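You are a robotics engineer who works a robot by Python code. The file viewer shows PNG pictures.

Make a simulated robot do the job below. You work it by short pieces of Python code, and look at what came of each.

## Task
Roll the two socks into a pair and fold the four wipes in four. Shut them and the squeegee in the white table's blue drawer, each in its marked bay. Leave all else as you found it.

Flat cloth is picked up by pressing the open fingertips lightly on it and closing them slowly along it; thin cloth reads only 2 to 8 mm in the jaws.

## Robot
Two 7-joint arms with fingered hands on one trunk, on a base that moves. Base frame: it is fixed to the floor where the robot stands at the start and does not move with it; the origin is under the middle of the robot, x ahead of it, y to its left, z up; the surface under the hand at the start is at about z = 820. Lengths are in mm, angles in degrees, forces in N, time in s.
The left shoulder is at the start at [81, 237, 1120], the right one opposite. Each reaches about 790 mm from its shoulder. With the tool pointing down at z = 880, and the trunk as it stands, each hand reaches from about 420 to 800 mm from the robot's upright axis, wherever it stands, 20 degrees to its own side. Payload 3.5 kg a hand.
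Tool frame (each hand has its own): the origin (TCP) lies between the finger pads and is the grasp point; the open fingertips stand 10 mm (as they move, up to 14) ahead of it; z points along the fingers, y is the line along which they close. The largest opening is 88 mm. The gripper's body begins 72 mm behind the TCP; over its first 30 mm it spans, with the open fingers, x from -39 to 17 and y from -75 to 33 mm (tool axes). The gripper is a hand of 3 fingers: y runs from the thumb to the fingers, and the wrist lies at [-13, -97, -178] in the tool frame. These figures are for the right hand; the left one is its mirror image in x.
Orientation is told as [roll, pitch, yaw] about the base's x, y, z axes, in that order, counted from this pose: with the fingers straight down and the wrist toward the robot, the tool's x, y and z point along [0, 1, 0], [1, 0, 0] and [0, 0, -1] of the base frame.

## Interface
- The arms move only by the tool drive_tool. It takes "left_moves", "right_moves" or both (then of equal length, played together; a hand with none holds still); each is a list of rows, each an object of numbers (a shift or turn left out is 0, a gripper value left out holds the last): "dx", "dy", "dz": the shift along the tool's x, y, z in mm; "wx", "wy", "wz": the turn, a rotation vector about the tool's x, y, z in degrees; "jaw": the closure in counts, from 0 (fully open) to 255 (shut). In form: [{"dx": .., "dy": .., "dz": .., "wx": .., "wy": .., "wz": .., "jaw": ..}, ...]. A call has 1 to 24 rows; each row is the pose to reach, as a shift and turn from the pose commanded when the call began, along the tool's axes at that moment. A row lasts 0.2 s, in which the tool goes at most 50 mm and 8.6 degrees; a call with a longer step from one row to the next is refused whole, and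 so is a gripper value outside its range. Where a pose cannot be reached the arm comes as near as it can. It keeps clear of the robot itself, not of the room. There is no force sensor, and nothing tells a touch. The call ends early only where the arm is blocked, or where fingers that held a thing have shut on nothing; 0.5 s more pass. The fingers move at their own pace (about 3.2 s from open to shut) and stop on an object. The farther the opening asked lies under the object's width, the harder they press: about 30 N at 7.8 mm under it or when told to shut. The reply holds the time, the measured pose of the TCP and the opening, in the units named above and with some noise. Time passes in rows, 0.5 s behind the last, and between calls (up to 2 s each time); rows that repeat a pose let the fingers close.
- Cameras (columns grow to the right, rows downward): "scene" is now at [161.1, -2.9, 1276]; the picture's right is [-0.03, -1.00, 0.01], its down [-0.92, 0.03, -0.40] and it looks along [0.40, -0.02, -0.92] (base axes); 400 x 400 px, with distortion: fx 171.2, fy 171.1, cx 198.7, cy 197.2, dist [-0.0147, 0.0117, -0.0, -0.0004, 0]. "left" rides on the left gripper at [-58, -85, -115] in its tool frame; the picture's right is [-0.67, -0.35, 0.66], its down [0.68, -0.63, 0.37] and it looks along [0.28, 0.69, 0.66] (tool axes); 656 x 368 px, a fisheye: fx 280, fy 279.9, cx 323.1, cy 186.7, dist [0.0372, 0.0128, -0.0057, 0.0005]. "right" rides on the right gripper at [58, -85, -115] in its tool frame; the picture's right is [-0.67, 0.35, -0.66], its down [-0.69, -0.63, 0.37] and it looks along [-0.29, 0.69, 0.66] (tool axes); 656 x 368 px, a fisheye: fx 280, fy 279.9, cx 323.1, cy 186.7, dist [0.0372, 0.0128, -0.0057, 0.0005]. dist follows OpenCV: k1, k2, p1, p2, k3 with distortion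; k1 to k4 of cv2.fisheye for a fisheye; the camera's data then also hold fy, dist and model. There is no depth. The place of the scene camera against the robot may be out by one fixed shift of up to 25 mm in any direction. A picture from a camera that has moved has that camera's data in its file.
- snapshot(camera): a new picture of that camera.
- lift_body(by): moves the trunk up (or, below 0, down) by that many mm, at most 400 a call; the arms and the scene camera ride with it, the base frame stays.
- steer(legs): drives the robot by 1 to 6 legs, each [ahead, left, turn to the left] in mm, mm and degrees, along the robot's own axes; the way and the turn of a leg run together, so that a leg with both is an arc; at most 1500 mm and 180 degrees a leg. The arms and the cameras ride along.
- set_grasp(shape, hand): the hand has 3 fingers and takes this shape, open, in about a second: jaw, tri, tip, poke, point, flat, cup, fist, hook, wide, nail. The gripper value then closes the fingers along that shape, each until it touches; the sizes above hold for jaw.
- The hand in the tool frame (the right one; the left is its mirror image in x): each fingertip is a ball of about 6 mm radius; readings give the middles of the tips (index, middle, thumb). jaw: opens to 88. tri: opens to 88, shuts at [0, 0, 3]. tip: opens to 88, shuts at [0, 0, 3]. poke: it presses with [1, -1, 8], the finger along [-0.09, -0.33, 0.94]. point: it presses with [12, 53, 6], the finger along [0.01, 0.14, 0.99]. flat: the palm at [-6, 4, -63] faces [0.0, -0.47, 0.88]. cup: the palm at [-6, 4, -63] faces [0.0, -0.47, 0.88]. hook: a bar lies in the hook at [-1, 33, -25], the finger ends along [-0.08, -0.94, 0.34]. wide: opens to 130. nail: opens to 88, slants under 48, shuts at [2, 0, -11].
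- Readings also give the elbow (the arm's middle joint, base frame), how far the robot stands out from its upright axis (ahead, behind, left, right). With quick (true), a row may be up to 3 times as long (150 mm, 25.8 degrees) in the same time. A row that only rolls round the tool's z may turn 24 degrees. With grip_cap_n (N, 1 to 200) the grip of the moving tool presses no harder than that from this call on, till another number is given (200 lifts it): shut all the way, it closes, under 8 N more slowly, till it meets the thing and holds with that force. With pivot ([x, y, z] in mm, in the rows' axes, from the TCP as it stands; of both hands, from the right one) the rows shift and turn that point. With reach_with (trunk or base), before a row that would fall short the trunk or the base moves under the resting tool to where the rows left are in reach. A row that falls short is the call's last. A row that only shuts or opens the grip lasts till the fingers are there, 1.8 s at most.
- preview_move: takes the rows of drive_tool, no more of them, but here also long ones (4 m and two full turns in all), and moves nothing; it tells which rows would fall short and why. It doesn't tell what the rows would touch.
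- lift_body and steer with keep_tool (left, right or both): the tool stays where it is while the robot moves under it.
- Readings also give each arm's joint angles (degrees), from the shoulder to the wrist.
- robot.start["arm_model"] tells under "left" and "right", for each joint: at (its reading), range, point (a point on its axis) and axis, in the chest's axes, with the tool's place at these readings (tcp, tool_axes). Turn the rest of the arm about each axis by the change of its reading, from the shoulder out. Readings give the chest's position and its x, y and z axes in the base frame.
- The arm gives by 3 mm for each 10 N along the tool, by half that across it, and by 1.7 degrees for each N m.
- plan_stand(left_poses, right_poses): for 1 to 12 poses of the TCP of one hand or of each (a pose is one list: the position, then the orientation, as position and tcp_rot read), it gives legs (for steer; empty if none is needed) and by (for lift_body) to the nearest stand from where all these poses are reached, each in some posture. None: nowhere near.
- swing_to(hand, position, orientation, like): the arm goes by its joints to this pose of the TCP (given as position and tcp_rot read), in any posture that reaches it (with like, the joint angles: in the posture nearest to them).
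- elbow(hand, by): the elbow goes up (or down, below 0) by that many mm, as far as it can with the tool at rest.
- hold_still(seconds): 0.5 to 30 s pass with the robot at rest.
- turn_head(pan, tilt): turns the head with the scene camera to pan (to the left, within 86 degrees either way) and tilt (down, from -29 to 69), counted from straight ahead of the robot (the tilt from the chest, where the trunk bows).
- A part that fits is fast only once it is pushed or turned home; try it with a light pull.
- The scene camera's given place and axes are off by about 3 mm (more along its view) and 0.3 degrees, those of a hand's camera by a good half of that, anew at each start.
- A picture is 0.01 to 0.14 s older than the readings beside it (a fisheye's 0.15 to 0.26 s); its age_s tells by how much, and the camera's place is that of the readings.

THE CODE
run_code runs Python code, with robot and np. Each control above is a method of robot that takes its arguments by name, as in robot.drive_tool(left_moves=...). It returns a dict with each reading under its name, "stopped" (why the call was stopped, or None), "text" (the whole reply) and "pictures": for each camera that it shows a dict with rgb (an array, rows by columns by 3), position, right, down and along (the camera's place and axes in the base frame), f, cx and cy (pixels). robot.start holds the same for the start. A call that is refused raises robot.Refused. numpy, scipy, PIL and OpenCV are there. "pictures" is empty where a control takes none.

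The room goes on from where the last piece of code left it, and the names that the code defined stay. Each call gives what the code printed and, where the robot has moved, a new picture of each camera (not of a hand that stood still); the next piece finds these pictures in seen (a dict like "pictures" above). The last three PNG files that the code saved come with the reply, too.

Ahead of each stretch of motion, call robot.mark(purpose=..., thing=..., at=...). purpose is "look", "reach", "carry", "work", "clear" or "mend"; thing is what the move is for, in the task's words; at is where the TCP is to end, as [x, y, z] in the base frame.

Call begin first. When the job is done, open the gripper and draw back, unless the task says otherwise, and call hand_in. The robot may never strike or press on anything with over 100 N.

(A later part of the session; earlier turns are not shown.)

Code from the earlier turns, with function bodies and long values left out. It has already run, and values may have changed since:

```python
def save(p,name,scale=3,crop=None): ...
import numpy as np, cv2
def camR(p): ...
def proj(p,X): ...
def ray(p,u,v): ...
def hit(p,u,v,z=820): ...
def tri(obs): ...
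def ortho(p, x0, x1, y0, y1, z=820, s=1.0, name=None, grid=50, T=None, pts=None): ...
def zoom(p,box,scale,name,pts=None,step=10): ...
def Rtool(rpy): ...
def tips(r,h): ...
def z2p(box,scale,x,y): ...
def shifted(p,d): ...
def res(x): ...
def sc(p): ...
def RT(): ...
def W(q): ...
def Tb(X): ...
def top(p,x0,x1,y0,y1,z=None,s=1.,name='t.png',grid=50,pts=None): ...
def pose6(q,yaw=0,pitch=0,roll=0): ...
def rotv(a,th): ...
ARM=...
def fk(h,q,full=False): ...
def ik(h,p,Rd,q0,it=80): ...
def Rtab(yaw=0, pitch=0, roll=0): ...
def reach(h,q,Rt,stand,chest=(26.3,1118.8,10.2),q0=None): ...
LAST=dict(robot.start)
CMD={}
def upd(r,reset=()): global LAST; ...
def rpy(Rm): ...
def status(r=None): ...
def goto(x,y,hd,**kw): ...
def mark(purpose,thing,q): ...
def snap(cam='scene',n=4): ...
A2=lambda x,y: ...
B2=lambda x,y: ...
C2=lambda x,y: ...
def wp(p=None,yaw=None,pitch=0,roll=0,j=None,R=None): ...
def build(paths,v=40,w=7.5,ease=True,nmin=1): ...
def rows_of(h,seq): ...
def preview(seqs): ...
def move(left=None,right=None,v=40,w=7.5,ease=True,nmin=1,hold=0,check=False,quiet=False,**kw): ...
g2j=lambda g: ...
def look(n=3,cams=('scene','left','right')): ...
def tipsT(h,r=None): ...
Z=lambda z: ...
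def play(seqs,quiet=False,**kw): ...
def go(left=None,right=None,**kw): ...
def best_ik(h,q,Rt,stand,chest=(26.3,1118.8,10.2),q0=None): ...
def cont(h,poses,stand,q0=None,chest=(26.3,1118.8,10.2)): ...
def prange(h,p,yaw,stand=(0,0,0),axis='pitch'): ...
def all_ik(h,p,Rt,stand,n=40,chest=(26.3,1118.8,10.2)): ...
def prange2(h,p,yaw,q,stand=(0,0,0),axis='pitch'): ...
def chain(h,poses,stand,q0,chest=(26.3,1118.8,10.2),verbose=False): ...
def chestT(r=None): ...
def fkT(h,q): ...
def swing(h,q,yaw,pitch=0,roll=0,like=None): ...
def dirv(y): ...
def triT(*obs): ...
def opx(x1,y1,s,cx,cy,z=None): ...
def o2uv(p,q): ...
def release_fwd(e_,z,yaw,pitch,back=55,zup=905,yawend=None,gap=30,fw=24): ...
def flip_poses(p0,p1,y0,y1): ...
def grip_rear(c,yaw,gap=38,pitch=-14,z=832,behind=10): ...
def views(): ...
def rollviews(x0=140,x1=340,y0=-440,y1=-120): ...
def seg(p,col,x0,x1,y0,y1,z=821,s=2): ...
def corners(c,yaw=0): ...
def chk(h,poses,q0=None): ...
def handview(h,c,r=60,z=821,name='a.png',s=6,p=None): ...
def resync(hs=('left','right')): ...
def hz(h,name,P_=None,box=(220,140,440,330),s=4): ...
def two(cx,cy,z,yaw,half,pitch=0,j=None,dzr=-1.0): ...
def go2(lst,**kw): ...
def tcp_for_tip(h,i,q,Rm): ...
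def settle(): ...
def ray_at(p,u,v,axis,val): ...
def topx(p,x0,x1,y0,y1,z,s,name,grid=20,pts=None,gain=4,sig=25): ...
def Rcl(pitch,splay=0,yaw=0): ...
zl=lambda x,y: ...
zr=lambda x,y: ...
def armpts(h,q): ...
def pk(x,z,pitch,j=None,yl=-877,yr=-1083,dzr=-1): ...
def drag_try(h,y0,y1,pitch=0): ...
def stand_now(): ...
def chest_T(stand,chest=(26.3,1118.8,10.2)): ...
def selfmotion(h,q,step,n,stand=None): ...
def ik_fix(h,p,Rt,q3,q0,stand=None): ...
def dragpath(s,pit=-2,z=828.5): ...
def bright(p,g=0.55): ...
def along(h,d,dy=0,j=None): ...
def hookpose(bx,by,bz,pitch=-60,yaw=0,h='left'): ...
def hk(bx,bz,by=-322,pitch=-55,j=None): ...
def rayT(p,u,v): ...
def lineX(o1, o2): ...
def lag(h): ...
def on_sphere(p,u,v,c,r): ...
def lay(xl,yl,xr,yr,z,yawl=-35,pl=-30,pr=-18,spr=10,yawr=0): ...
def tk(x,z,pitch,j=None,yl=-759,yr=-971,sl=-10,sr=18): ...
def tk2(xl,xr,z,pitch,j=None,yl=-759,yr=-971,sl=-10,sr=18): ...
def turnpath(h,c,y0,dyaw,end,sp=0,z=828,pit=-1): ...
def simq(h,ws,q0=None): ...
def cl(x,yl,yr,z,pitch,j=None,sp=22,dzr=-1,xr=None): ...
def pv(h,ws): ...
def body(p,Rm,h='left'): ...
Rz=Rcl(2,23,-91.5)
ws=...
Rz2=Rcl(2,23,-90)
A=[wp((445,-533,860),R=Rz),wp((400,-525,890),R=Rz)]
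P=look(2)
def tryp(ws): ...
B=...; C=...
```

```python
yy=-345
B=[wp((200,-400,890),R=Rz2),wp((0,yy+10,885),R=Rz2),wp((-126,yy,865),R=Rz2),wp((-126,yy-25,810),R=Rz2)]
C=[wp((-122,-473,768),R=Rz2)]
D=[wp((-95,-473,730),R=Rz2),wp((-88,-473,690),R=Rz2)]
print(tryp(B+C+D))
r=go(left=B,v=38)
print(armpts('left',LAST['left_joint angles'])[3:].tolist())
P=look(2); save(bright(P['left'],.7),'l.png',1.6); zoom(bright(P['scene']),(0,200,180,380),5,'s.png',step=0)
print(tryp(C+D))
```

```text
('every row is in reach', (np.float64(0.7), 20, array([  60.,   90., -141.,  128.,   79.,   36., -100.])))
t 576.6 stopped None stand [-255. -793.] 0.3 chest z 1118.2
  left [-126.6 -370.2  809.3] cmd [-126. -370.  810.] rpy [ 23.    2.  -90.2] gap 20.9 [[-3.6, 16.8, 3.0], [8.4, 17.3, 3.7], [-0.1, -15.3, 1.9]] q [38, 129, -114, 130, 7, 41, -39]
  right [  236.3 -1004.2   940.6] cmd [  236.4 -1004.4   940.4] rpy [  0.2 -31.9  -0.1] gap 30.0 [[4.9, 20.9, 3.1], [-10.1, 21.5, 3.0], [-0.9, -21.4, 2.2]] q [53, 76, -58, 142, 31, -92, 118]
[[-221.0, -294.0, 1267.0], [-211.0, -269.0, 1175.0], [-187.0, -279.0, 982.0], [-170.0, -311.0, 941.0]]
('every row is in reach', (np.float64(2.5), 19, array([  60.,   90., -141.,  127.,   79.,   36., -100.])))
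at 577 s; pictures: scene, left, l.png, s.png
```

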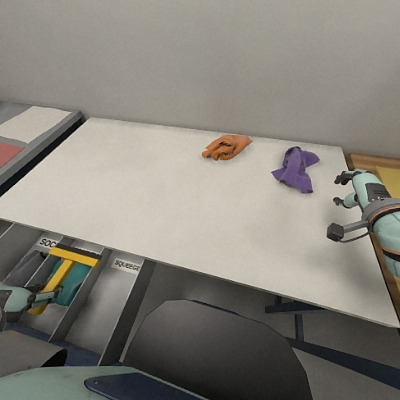

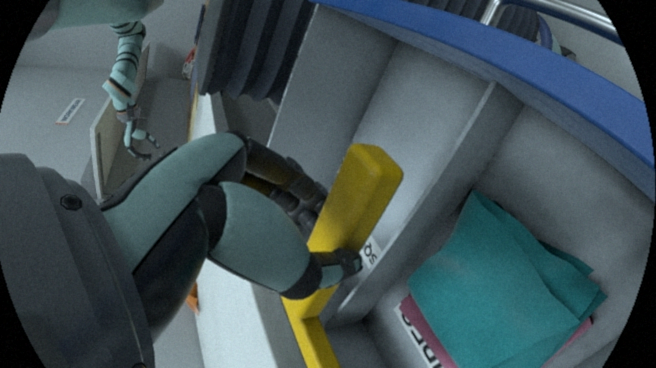

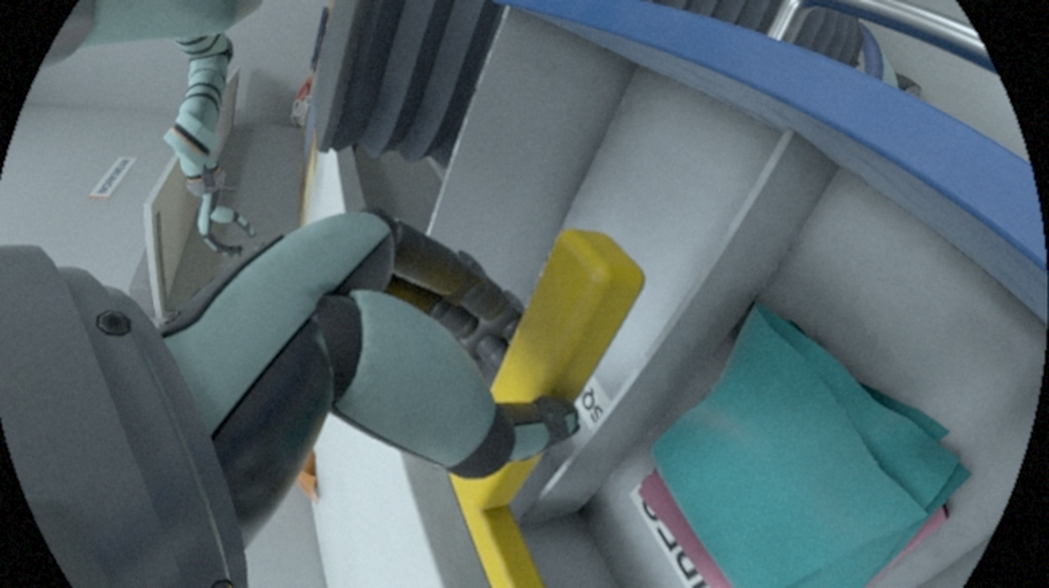

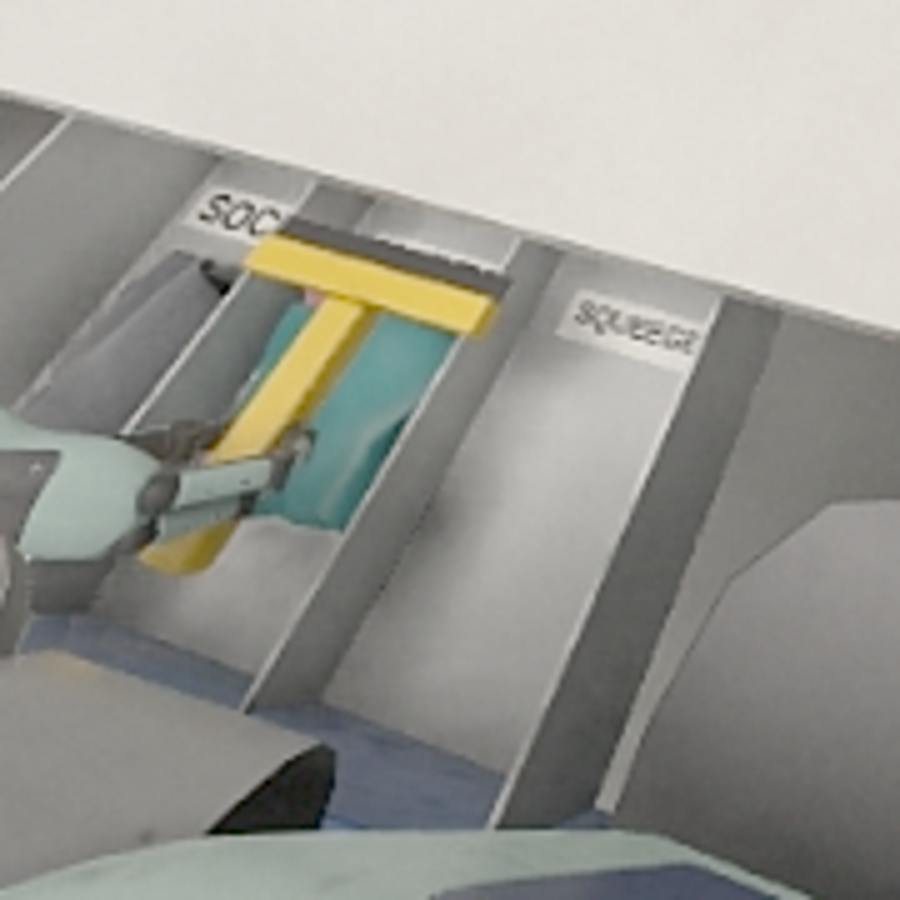

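```python
S=snap('scene',6); L=snap('left',4)
zoom(bright(S),(35,230,165,330),8,'s.png',step=10)
top(bright(L,.7),-260,70,-600,-330,z=730,s=3,name='t.png',grid=20)
top(bright(L,.7),-260,70,-600,-330,z=677,s=3,name='t2.png',grid=20)
f=lambda a,b,z:ray_at(S,a/5-.5,200+b/5-.5,2,z)
print('divider',f(520,240,730),f(245,712,730),'floor',f(560,255,677),f(322,705,677))
print('wall',f(722,297,785),f(493,828,785))
for z in(800,806,812): print(z,f(245,268,z),f(470,335,z),f(292,215,z-8),f(510,280,z-8))
```

```text
divider [  12. -388.  730.] [-233. -391.  730.] floor [  19. -386.  677.] [-235. -393.  677.]
wall [   2. -559.  785.] [-222. -560.  785.]
800 [ -54. -289.  800.] [ -53. -440.  800.] [ -20. -285.  792.] [ -21. -439.  792.]
806 [ -54. -295.  806.] [ -54. -444.  806.] [ -21. -291.  798.] [ -21. -443.  798.]
812 [ -55. -301.  812.] [ -54. -448.  812.] [ -21. -297.  804.] [ -22. -447.  804.]
at 577 s; pictures: s.png, t.png, t2.png
```

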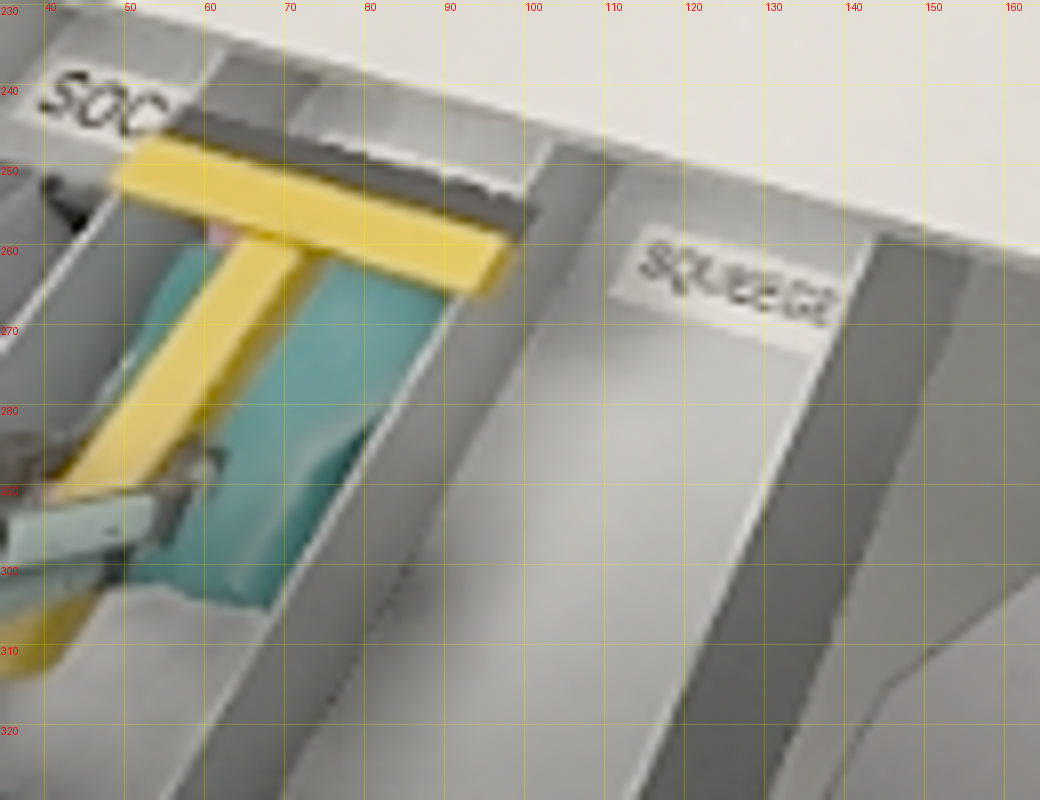

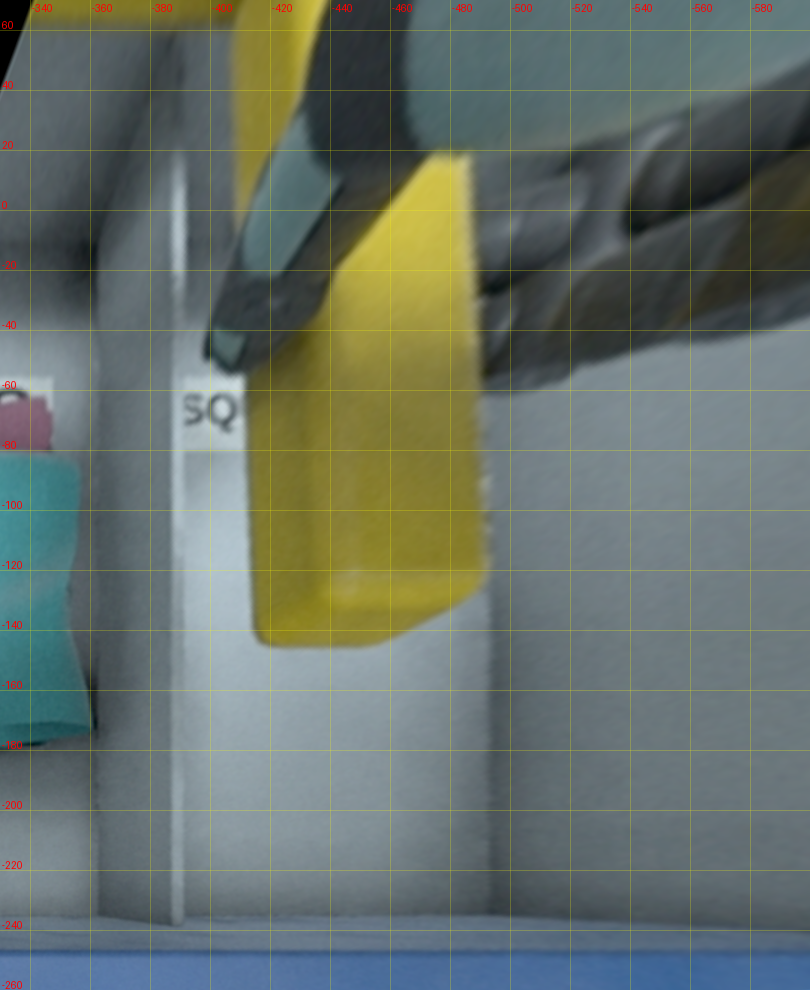

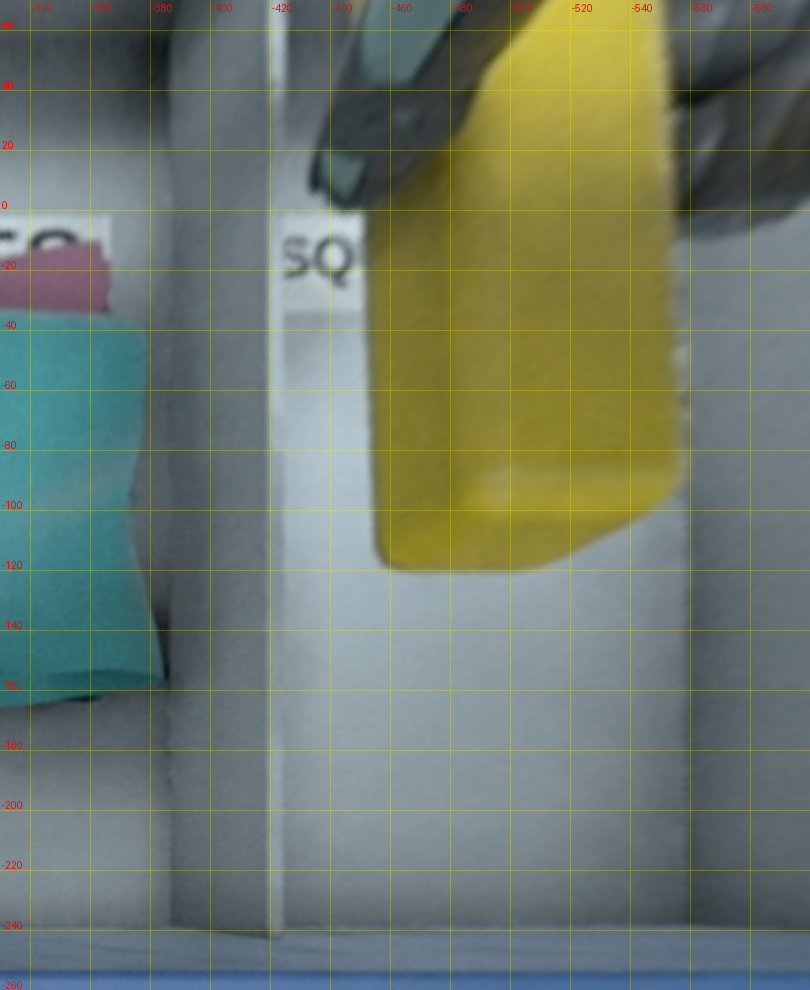

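```python
C=[wp((-122,-474,768),R=Rz2)]
D=[wp((-98,-474,738),R=Rz2),wp((-90,-474,712),R=Rz2)]
print(tryp(C+D+[wp((-90,-474,691),R=Rz2)]))
r=go(left=C+D,v=22)
print(lag('left'),armpts('left',LAST['left_joint angles'])[3:].tolist())
P=look(2); save(bright(P['left'],.7),'l.png',1.6); zoom(bright(P['scene']),(0,200,180,380),5,'s.png',step=0)
```

```text
('every row is in reach', (np.float64(3.1), 19, array([  60.,   90., -142.,  128.,   80.,   36., -101.])))
t 579.1 stopped None stand [-255. -793.] 0.3 chest z 1117.3
  left [ -90.  -474.1  711.8] cmd [ -90. -474.  712.] rpy [ 22.8   2.1 -90.2] gap 21.6 [[-5.0, 16.8, 2.4], [8.9, 16.5, 2.8], [-1.1, -16.0, 2.2]] q [55, 98, -133, 133, 79, 28, -99]
  right [  236.3 -1004.4   940.6] cmd [  236.4 -1004.4   940.4] rpy [  0.2 -31.9  -0.1] gap 30.0 [[4.9, 20.9, 3.1], [-10.1, 21.5, 3.0], [-0.9, -21.4, 2.2]] q [54, 76, -58, 142, 31, -92, 118]
[ 0.  -0.1 -0.2] [[-128.0, -256.0, 1142.0], [-132.0, -280.0, 1049.0], [-150.0, -383.0, 886.0], [-133.0, -415.0, 844.0]]
at 579 s; pictures: scene, left, l.png, s.png
```

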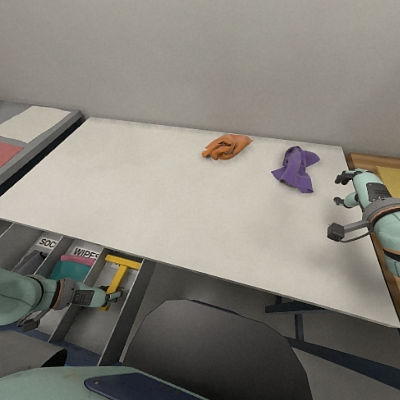

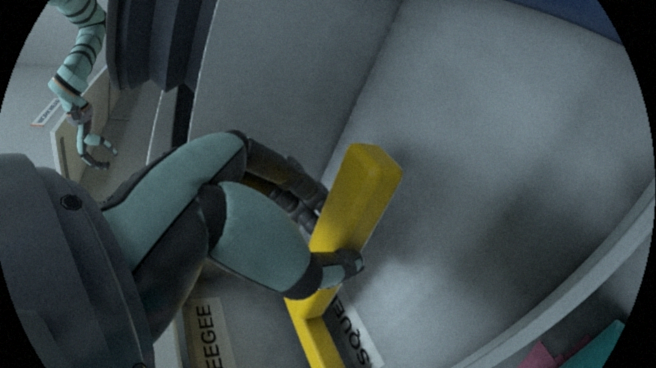

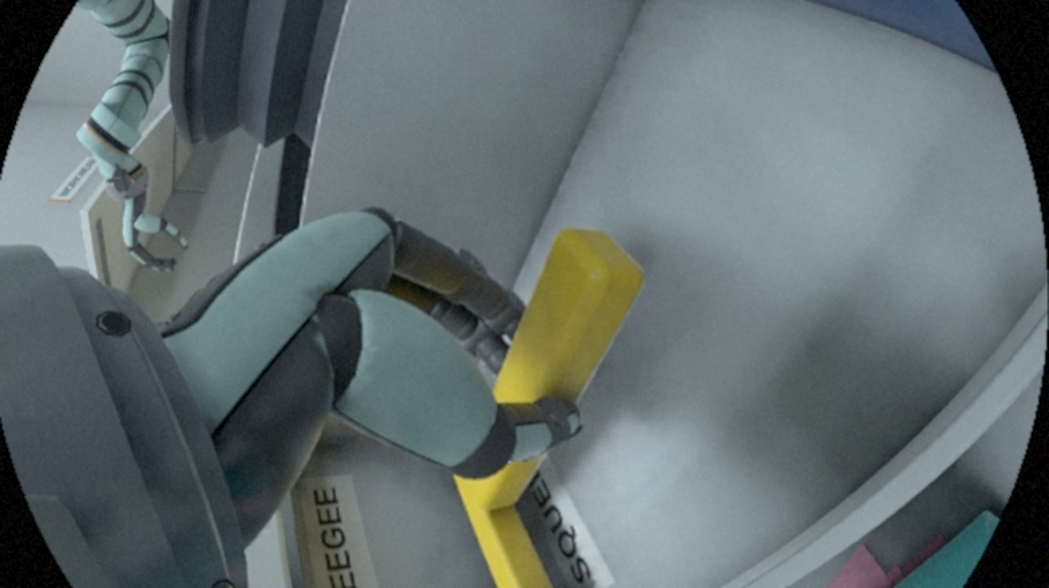

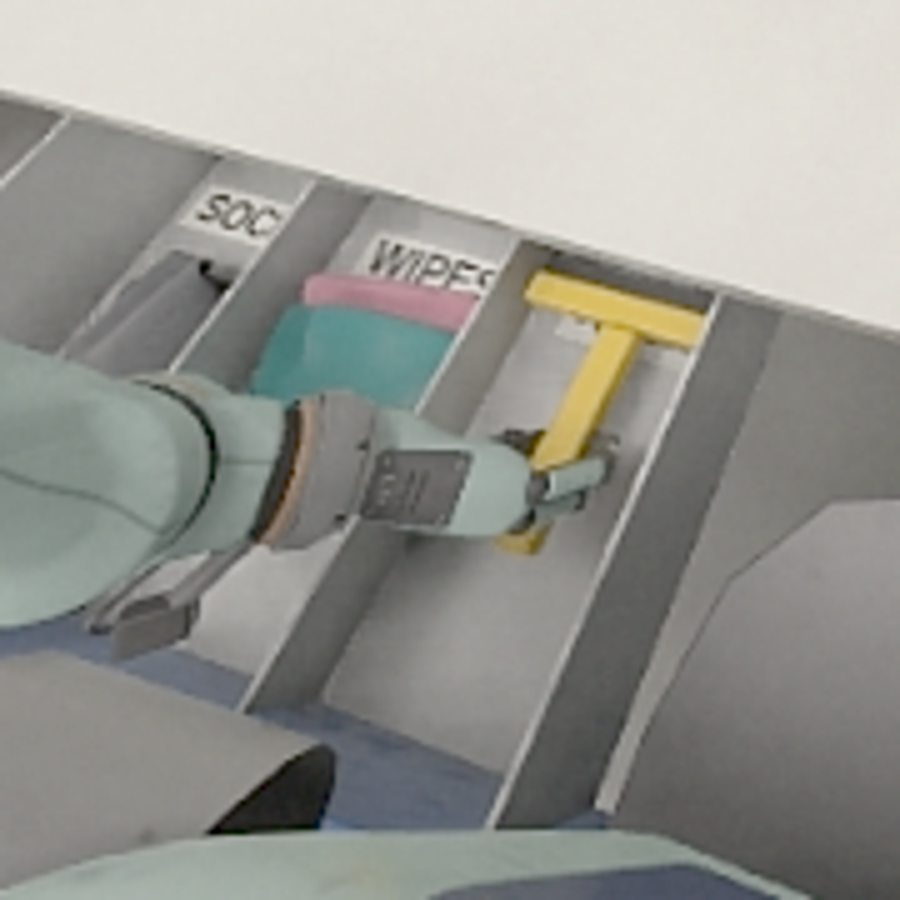

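```python
r=go(left=[wp((-90,-474,691),R=Rz2)],v=12,quiet=True); print(lag('left'))
mark('clear','squeegee',(-60,-330,900))
r=go(left=[wp((-90,-474,691),R=Rz2,j=g2j(48))],hold=1,grip_cap_n=200,quiet=True)
ws=[wp((-92,-472,745),R=Rz2),wp((-100,-390,810),R=Rcl(0,18,-85)),wp((-70,-330,900),R=Rcl(-5,10,-75))]
print(tryp(ws))
r=go(left=ws,v=36)
P=look(2); save(bright(P['left'],.7),'l.png',1.6); zoom(bright(P['scene']),(0,200,180,380),5,'s.png',step=0)
```

```text
[-0.3  0.  -0.3]
('every row is in reach', (np.float64(0.2), 19, array([ 28., 140., -89., 122.,  -6.,  62.,   0.])))
t 585.6 stopped None stand [-255. -793.] 0.3 chest z 1118.1
  left [ -69.9 -330.   900.3] cmd [ -70. -330.  900.] rpy [ 10.   -4.7 -75.2] gap 46.8 [[-5.4, 29.1, 3.0], [8.7, 29.3, 3.3], [-0.1, -30.9, 3.0]] q [26, 141, -87, 122, -4, 63, -2]
  right [  236.3 -1004.4   940.4] cmd [  236.4 -1004.4   940.4] rpy [  0.2 -31.9  -0.1] gap 30.0 [[4.9, 20.9, 3.1], [-10.1, 21.5, 3.0], [-0.9, -21.4, 2.2]] q [53, 76, -58, 142, 31, -92, 118]
at 586 s; pictures: scene, left, l.png, s.png
```

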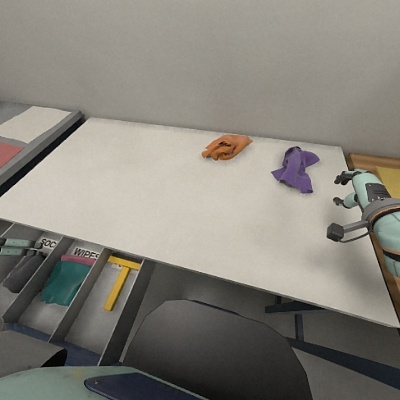

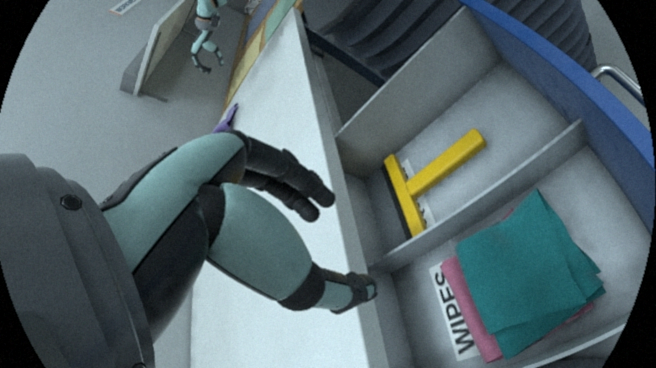

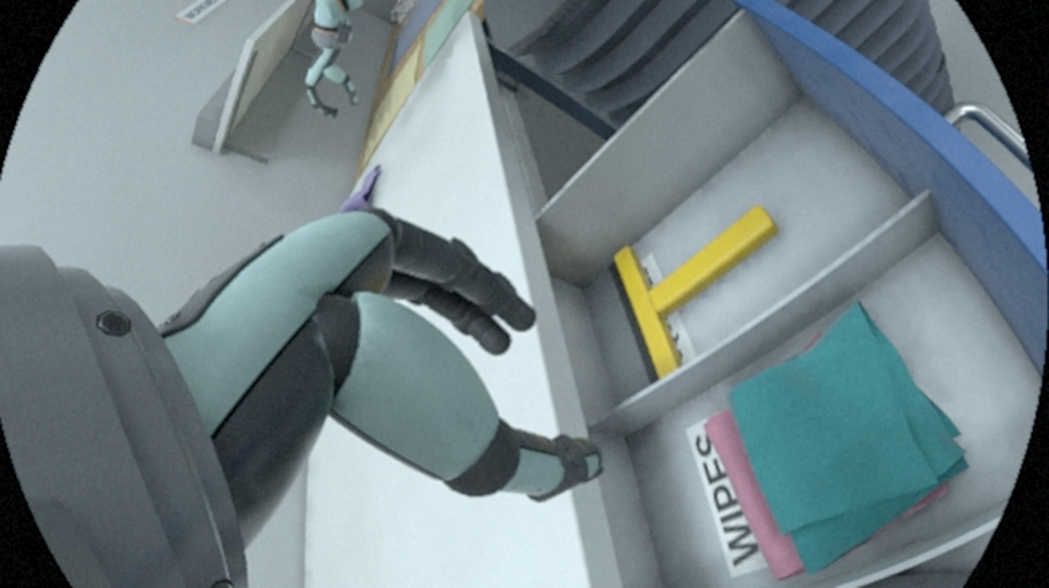

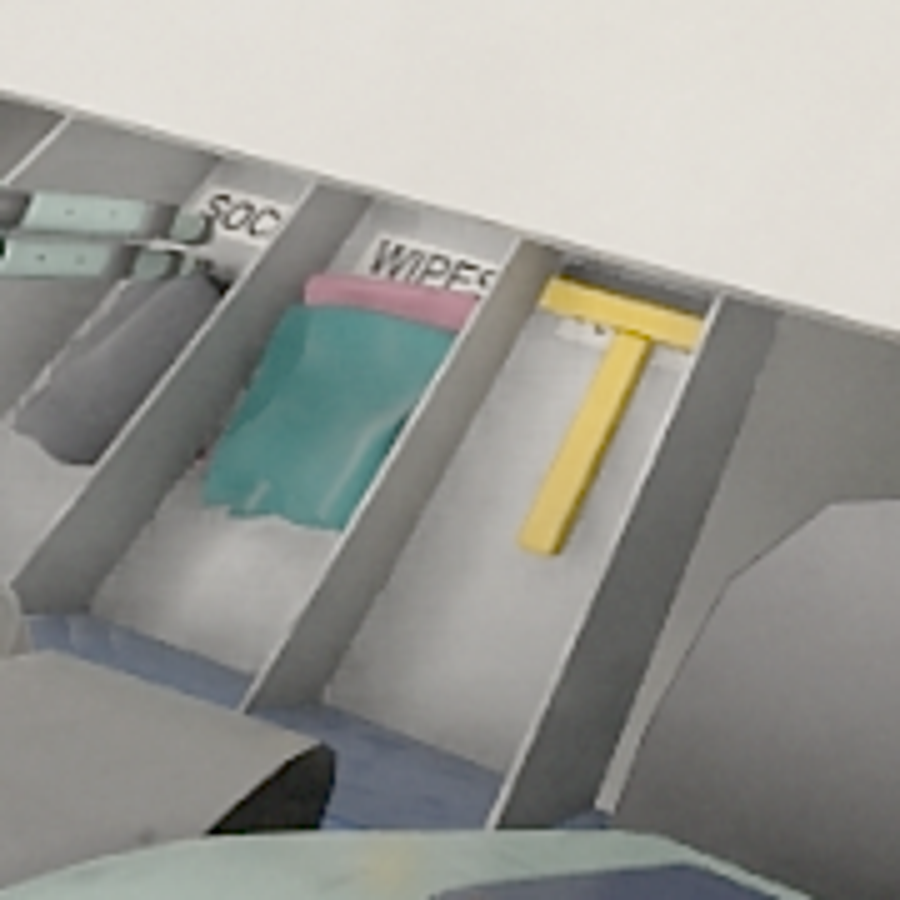

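```python
S=snap('scene',8); Rr=snap('right',6)
zoom(bright(S,.8),(260,135,330,205),14,'s.png',step=10)
zoom(bright(Rr,.8),(140,135,290,285),6.5,'r.png',step=10)
zoom(bright(S,.9),(195,120,265,175),14,'o.png',step=10)
```

```text
at 586 s; pictures: s.png, r.png, o.png
```

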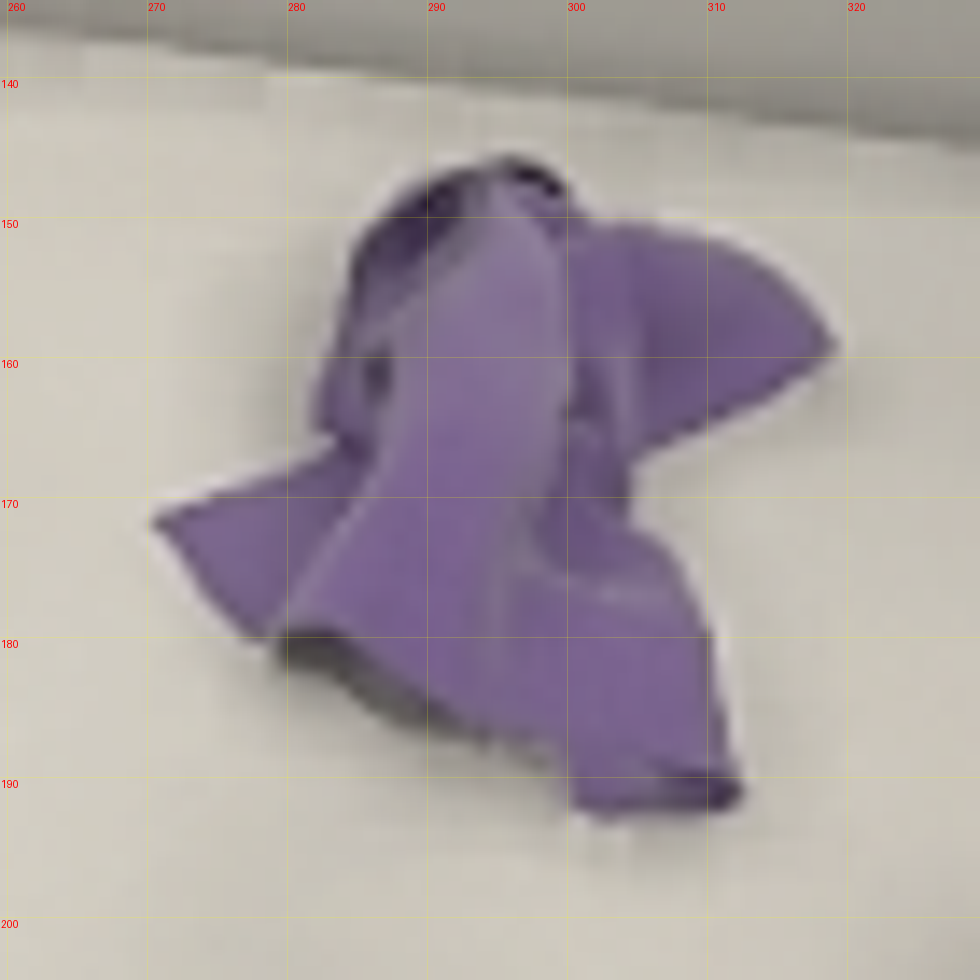

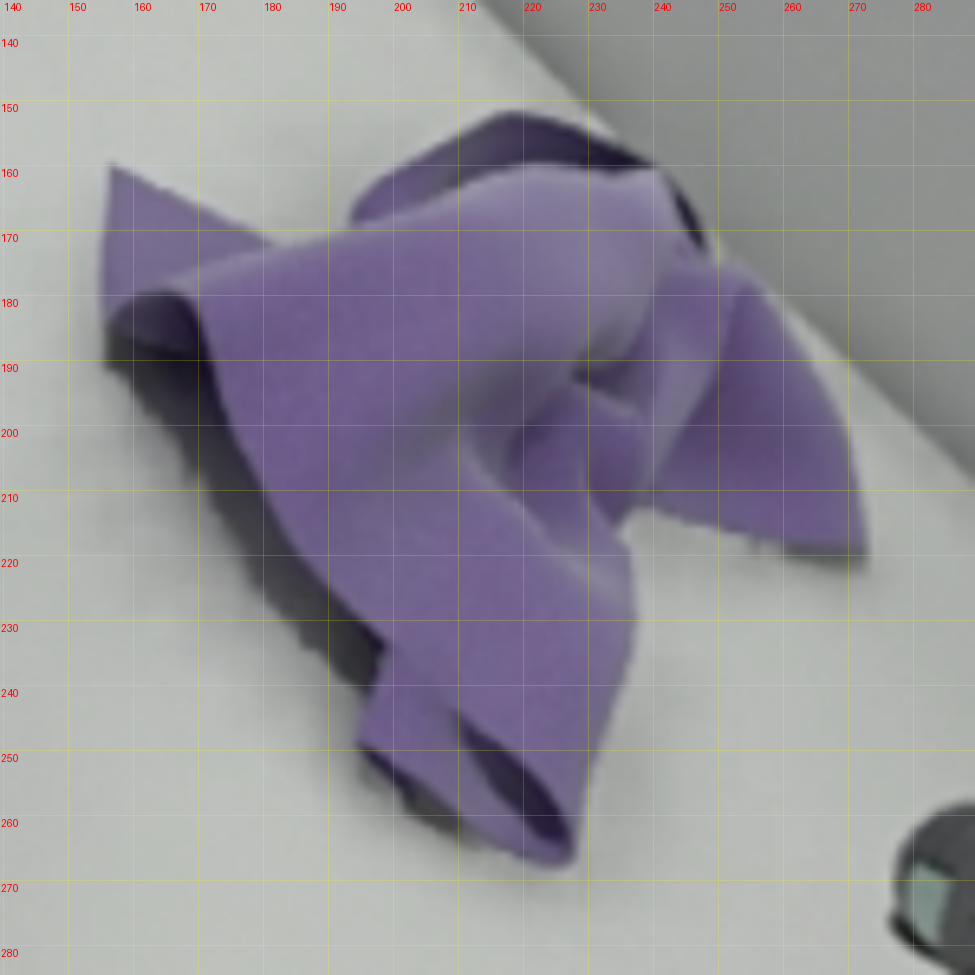

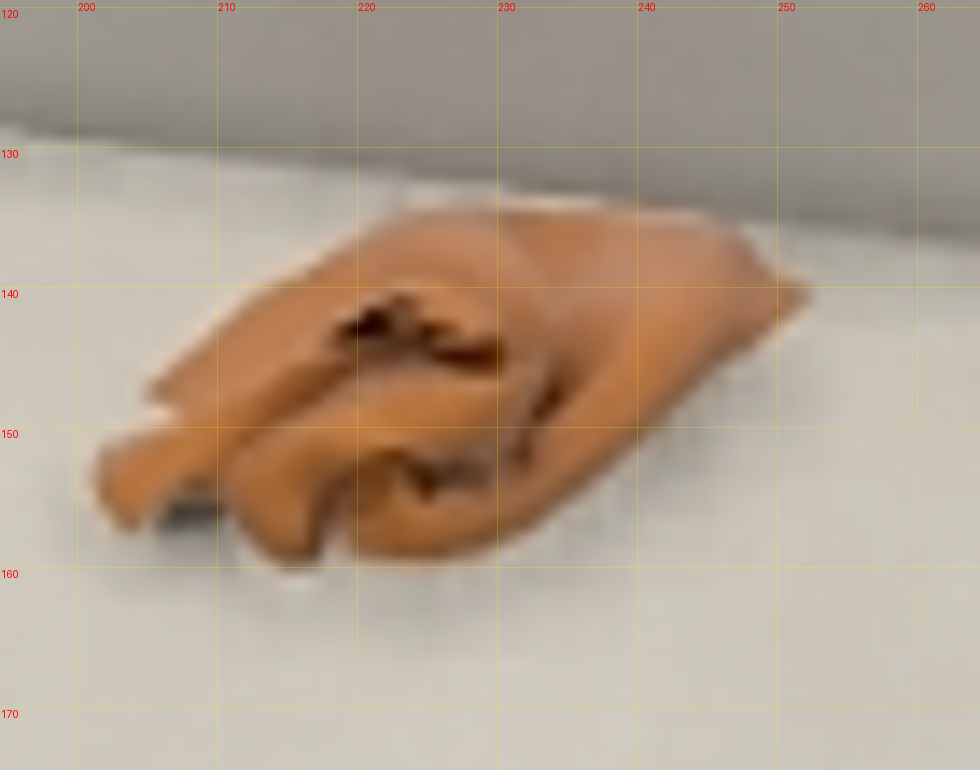

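```python
pp={'A':((270.3,171.7),(156.3,159.7)),'Afold':((277.5,180.3),(155.5,186)),'archtop':((282,179.3),(166,179.5)),'B':((300.5,192),(194.7,249)),'Bfold':((312.3,191.2),(227,267)),'Bcross':((299.5,187.7),(198.5,234)),'C':((319.2,159.2),(272.5,219)),'Aroot':((284,166.8),(183,172)),'R1':((307,173),(236,219))}
for k,(a,b) in pp.items(): print(k,triT((S,*a),(Rr,*b)),ray_at(Rr,*b,2,821))
topx(Rr,280,580,-1080,-860,825,3.4,'t.png',grid=20,gain=2)
topx(S,280,580,-1080,-860,825,3.4,'t2.png',grid=20,gain=2)
```

```text
A (array([ 381.6, -880.6,  823. ]), [[0.0, -0.0], [-0.2, 0.0]]) [ 385. -880.  821.]
Afold (array([ 346.6, -904.8,  822.2]), [[-0.1, 0.1], [0.4, -0.1]]) [ 348. -904.  821.]
archtop (array([ 331.7, -911.3,  846. ]), [[-0.0, 0.0], [0.1, -0.1]]) [ 370. -905.  821.]
B (array([ 308.9, -973.5,  826.5]), [[-0.0, 0.0], [0.1, -0.1]]) [ 315. -974.  821.]
Bfold (array([  322.4, -1010.3,   824.1]), [[-0.1, 0.1], [0.2, -0.1]]) [  326. -1011.   821.]
Bcross (array([ 318. , -967.4,  835.4]), [[-0.0, 0.0], [0.1, -0.1]]) [ 338. -969.  821.]
C (array([  477.2, -1046.4,   827.3]), [[-0.2, 0.1], [0.4, -0.0]]) [  490. -1049.   821.]
Aroot (array([ 392. , -916.1,  837.1]), [[-1.7, 1.5], [5.9, -1.5]]) [ 409. -910.  821.]
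R1 (array([ 386.6, -993.6,  836.7]), [[-0.3, 0.2], [0.8, -0.1]]) [ 413. -997.  821.]
at 586 s; pictures: t.png, t2.png
```

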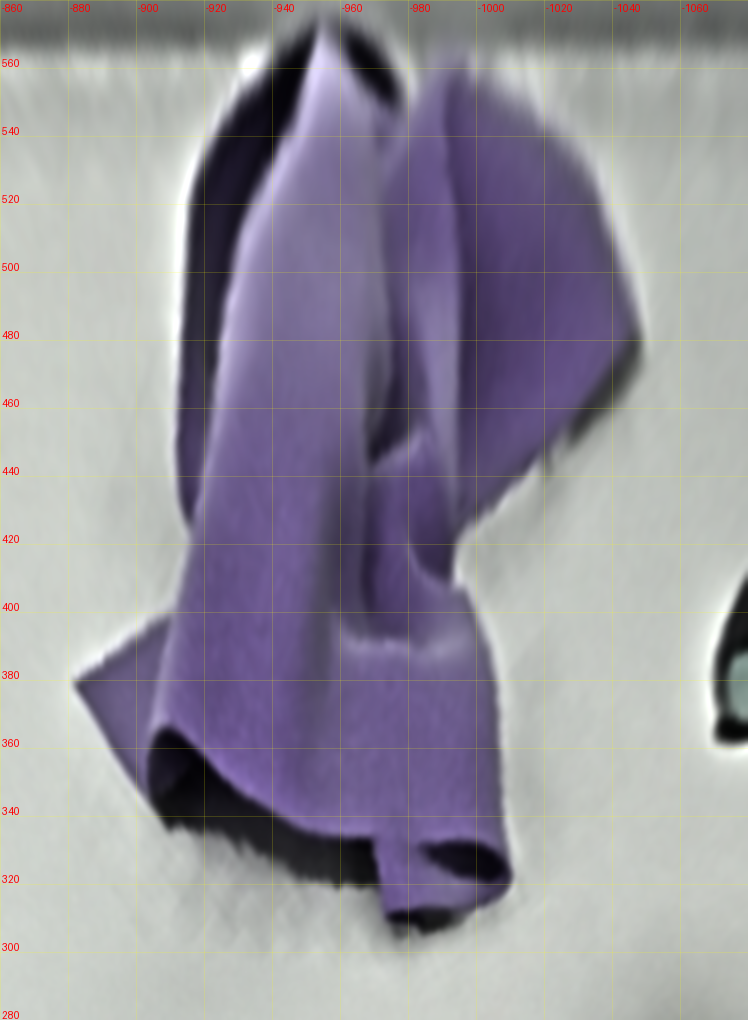

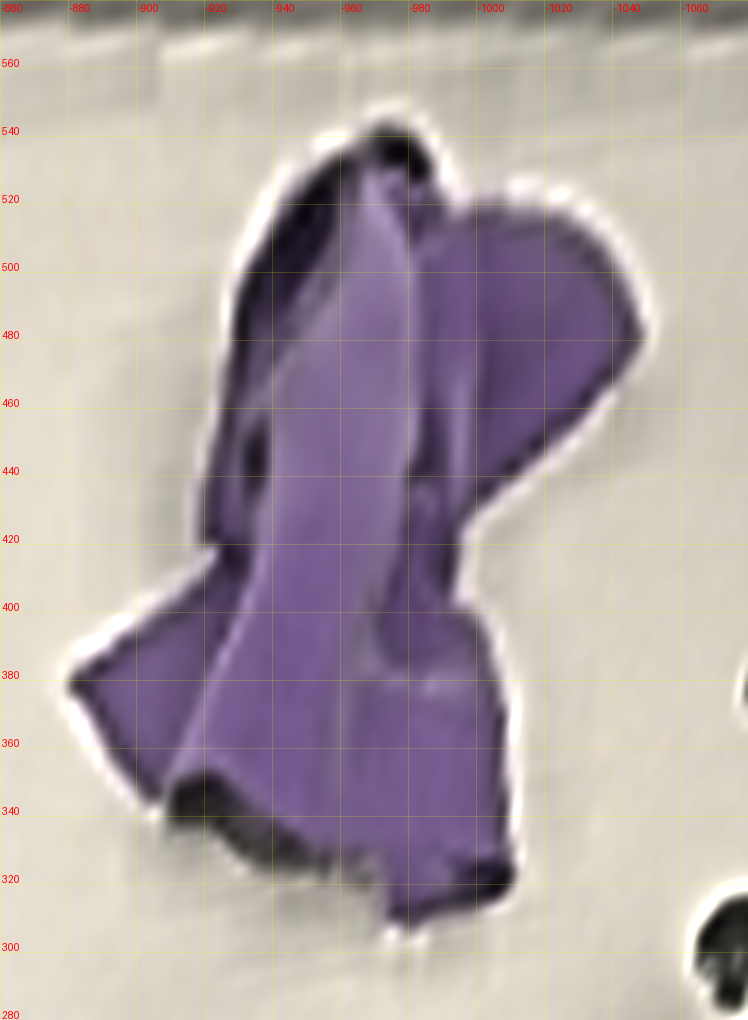

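```python
mark('reach','purple wipe',(300,-790,915))
for seed in ([60,25,-40,90,50,-99,80],):
    q,e,mg=best_ik('left',np.array((300,-790,915.)),Rtab(-15,-20),stand_now(),q0=seed); print(np.round(q),e,mg)
    q2,e,mg=best_ik('left',np.array((380,-900,826.)),Rtab(-10,-5),stand_now(),q0=q); print(np.round(q2),e,mg)
print(armpts('left',q)[3:].tolist())
print(pv('right',[wp((325,-993,880),0,-12),wp((344,-993,826),0,-6)]))
```

```text
[ 57.  25. -44. 109.  40. -97.  82.] 0.014162708237206027 34.51473643846387
[ 77.   0. -50.  49.  40. -75.  73.] 0.16762562163844708 23.269352931455494
[[60.0, -488.0, 942.0], [108.0, -568.0, 966.0], [155.0, -738.0, 1048.0], [200.0, -750.0, 1018.0]]
every row is in reach
at 586 s; pictures: scene
```

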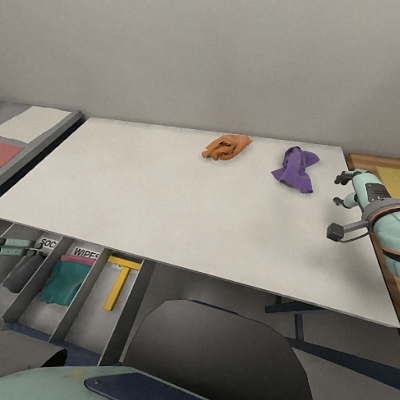

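```python
def swingcheck(h,q1,q0=None):
    q0=np.array(LAST[h+'_joint angles'] if q0 is None else q0,float); pc,Rc=chestT(); s=-1 if h=='left' else 1
    for t in np.linspace(0,1,11):
        q=q0+(np.array(q1)-q0)*t; x,Rm,pts,axs=fk(h,q,True)
        X=Tb(pc+Rc@x); cam=Tb(pc+Rc@(x+Rm@np.array([58*s,-85,-115]))); pt=np.round(Tb(pc+pts@Rc.T))
        print(round(t,1),np.round(X),'cam',np.round(cam),'elb',pt[3],'wr',pt[5])
q,e,mg=best_ik('left',np.array((300,-790,925.)),Rtab(-15,-20),stand_now(),q0=[62,55,-70,109,35,-95,105]); print(np.round(q),e,mg)
swingcheck('left',q)
```

```text
[ 74.  38. -63. 111.  47. -91. 100.] 0.02046774373842176 33.36604683113876
0.0 [ -73. -330.  902.] cam [-171. -259.  998.] elb [-211. -334. 1321.] wr [-120. -227. 1071.]
0.1 [ -21. -337.  857.] cam [-126. -276.  952.] elb [-201. -300. 1280.] wr [ -78. -242. 1027.]
0.2 [  38. -357.  822.] cam [ -76. -306.  914.] elb [-182. -275. 1236.] wr [ -33. -268.  990.]
0.3 [  98. -388.  798.] cam [ -22. -349.  886.] elb [-155. -261. 1192.] wr [  14. -306.  964.]
0.4 [ 157. -430.  787.] cam [  31. -402.  871.] elb [-121. -258. 1150.] wr [  59. -353.  948.]
0.5 [ 210. -480.  788.] cam [  79. -465.  868.] elb [ -82. -266. 1113.] wr [ 100. -409.  943.]
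0.6 [ 253. -537.  799.] cam [ 121. -533.  878.] elb [ -41. -286. 1081.] wr [ 134. -472.  949.]
0.7 [ 285. -600.  820.] cam [ 152. -605.  899.] elb [ 1.000e+00 -3.160e+02  1.058e+03] wr [ 158. -538.  966.]
0.8 [ 303. -664.  849.] cam [ 171. -678.  928.] elb [  39. -355. 1042.] wr [ 170. -606.  991.]
0.9 [ 308. -728.  884.] cam [ 177. -748.  964.] elb [  73. -403. 1034.] wr [ 170. -673. 1023.]
1.0 [ 299. -789.  924.] cam [ 169. -814. 1003.] elb [  99. -457. 1034.] wr [ 155. -738. 1058.]
at 586 s; pictures: none, as the robot has not moved
```

```python
try:
    r=swing('left',(300,-790,935),-15,-20,like=q)
except robot.Refused as e:
    print('refused',e)
P=look(3); save(P['left'],'l.png',1.6)
```

```text
t 589.3 stopped None stand [-255. -793.] 0.3 chest z 1118.0
  left [ 300.6 -789.8  935.1] cmd [ 300. -790.  935.] rpy [  0.2 -19.7 -15.1] gap 46.8 [[-5.4, 29.1, 3.0], [10.0, 30.6, 2.6], [-0.1, -30.9, 3.0]] q [74, 38, -61, 112, 50, -94, 99]
  right [  236.5 -1005.7   940.1] cmd [  236.4 -1004.4   940.4] rpy [  0.3 -31.9  -0.1] gap 30.0 [[4.9, 20.9, 3.1], [-10.1, 21.5, 3.0], [-0.9, -21.4, 2.2]] q [53, 76, -58, 143, 31, -92, 118]
at 589 s; pictures: scene, left, l.png
```

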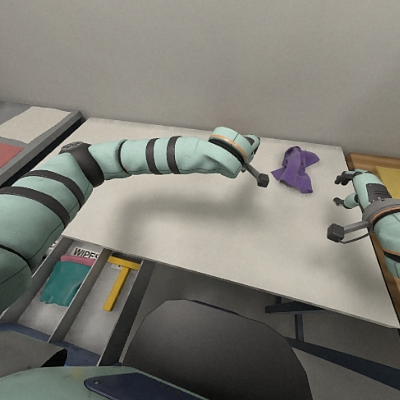

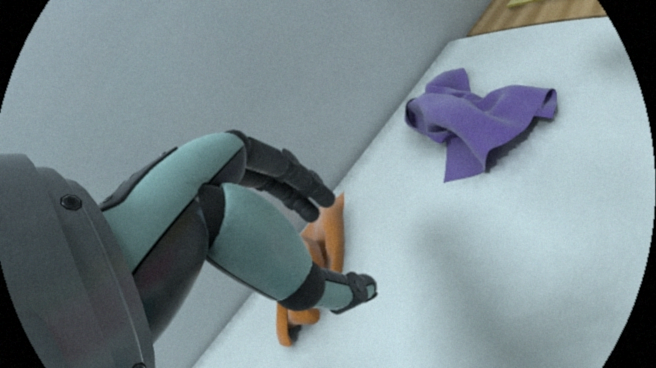

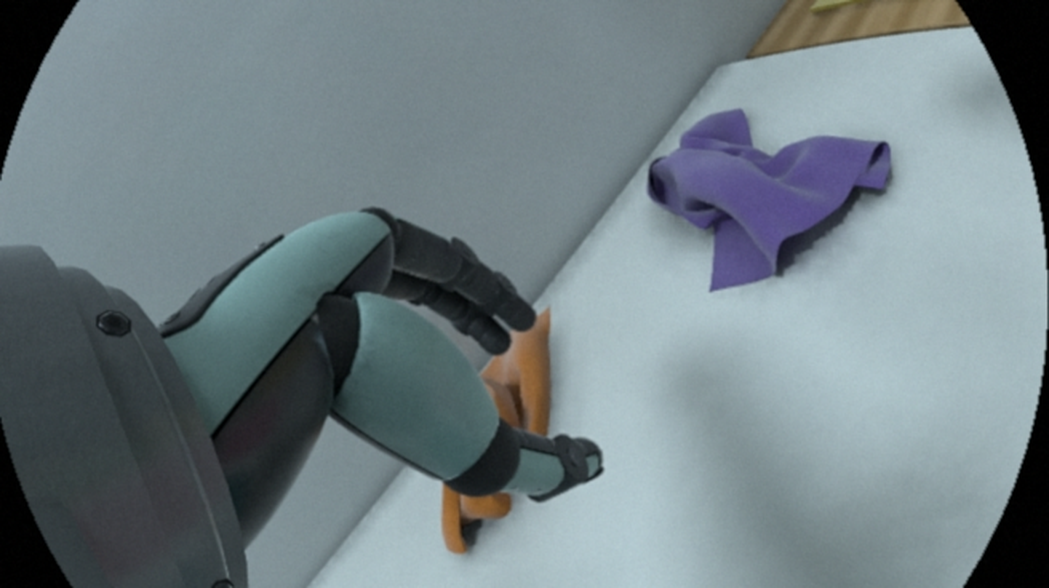

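```python
L=P['left']
topx(bright(L,.8),290,480,-1040,-860,822,5,'t.png',grid=10,gain=2)
zoom(bright(L,.8),(400,60,570,190),6,'l.png',step=10)
```

```text
at 589 s; pictures: t.png, l.png
```

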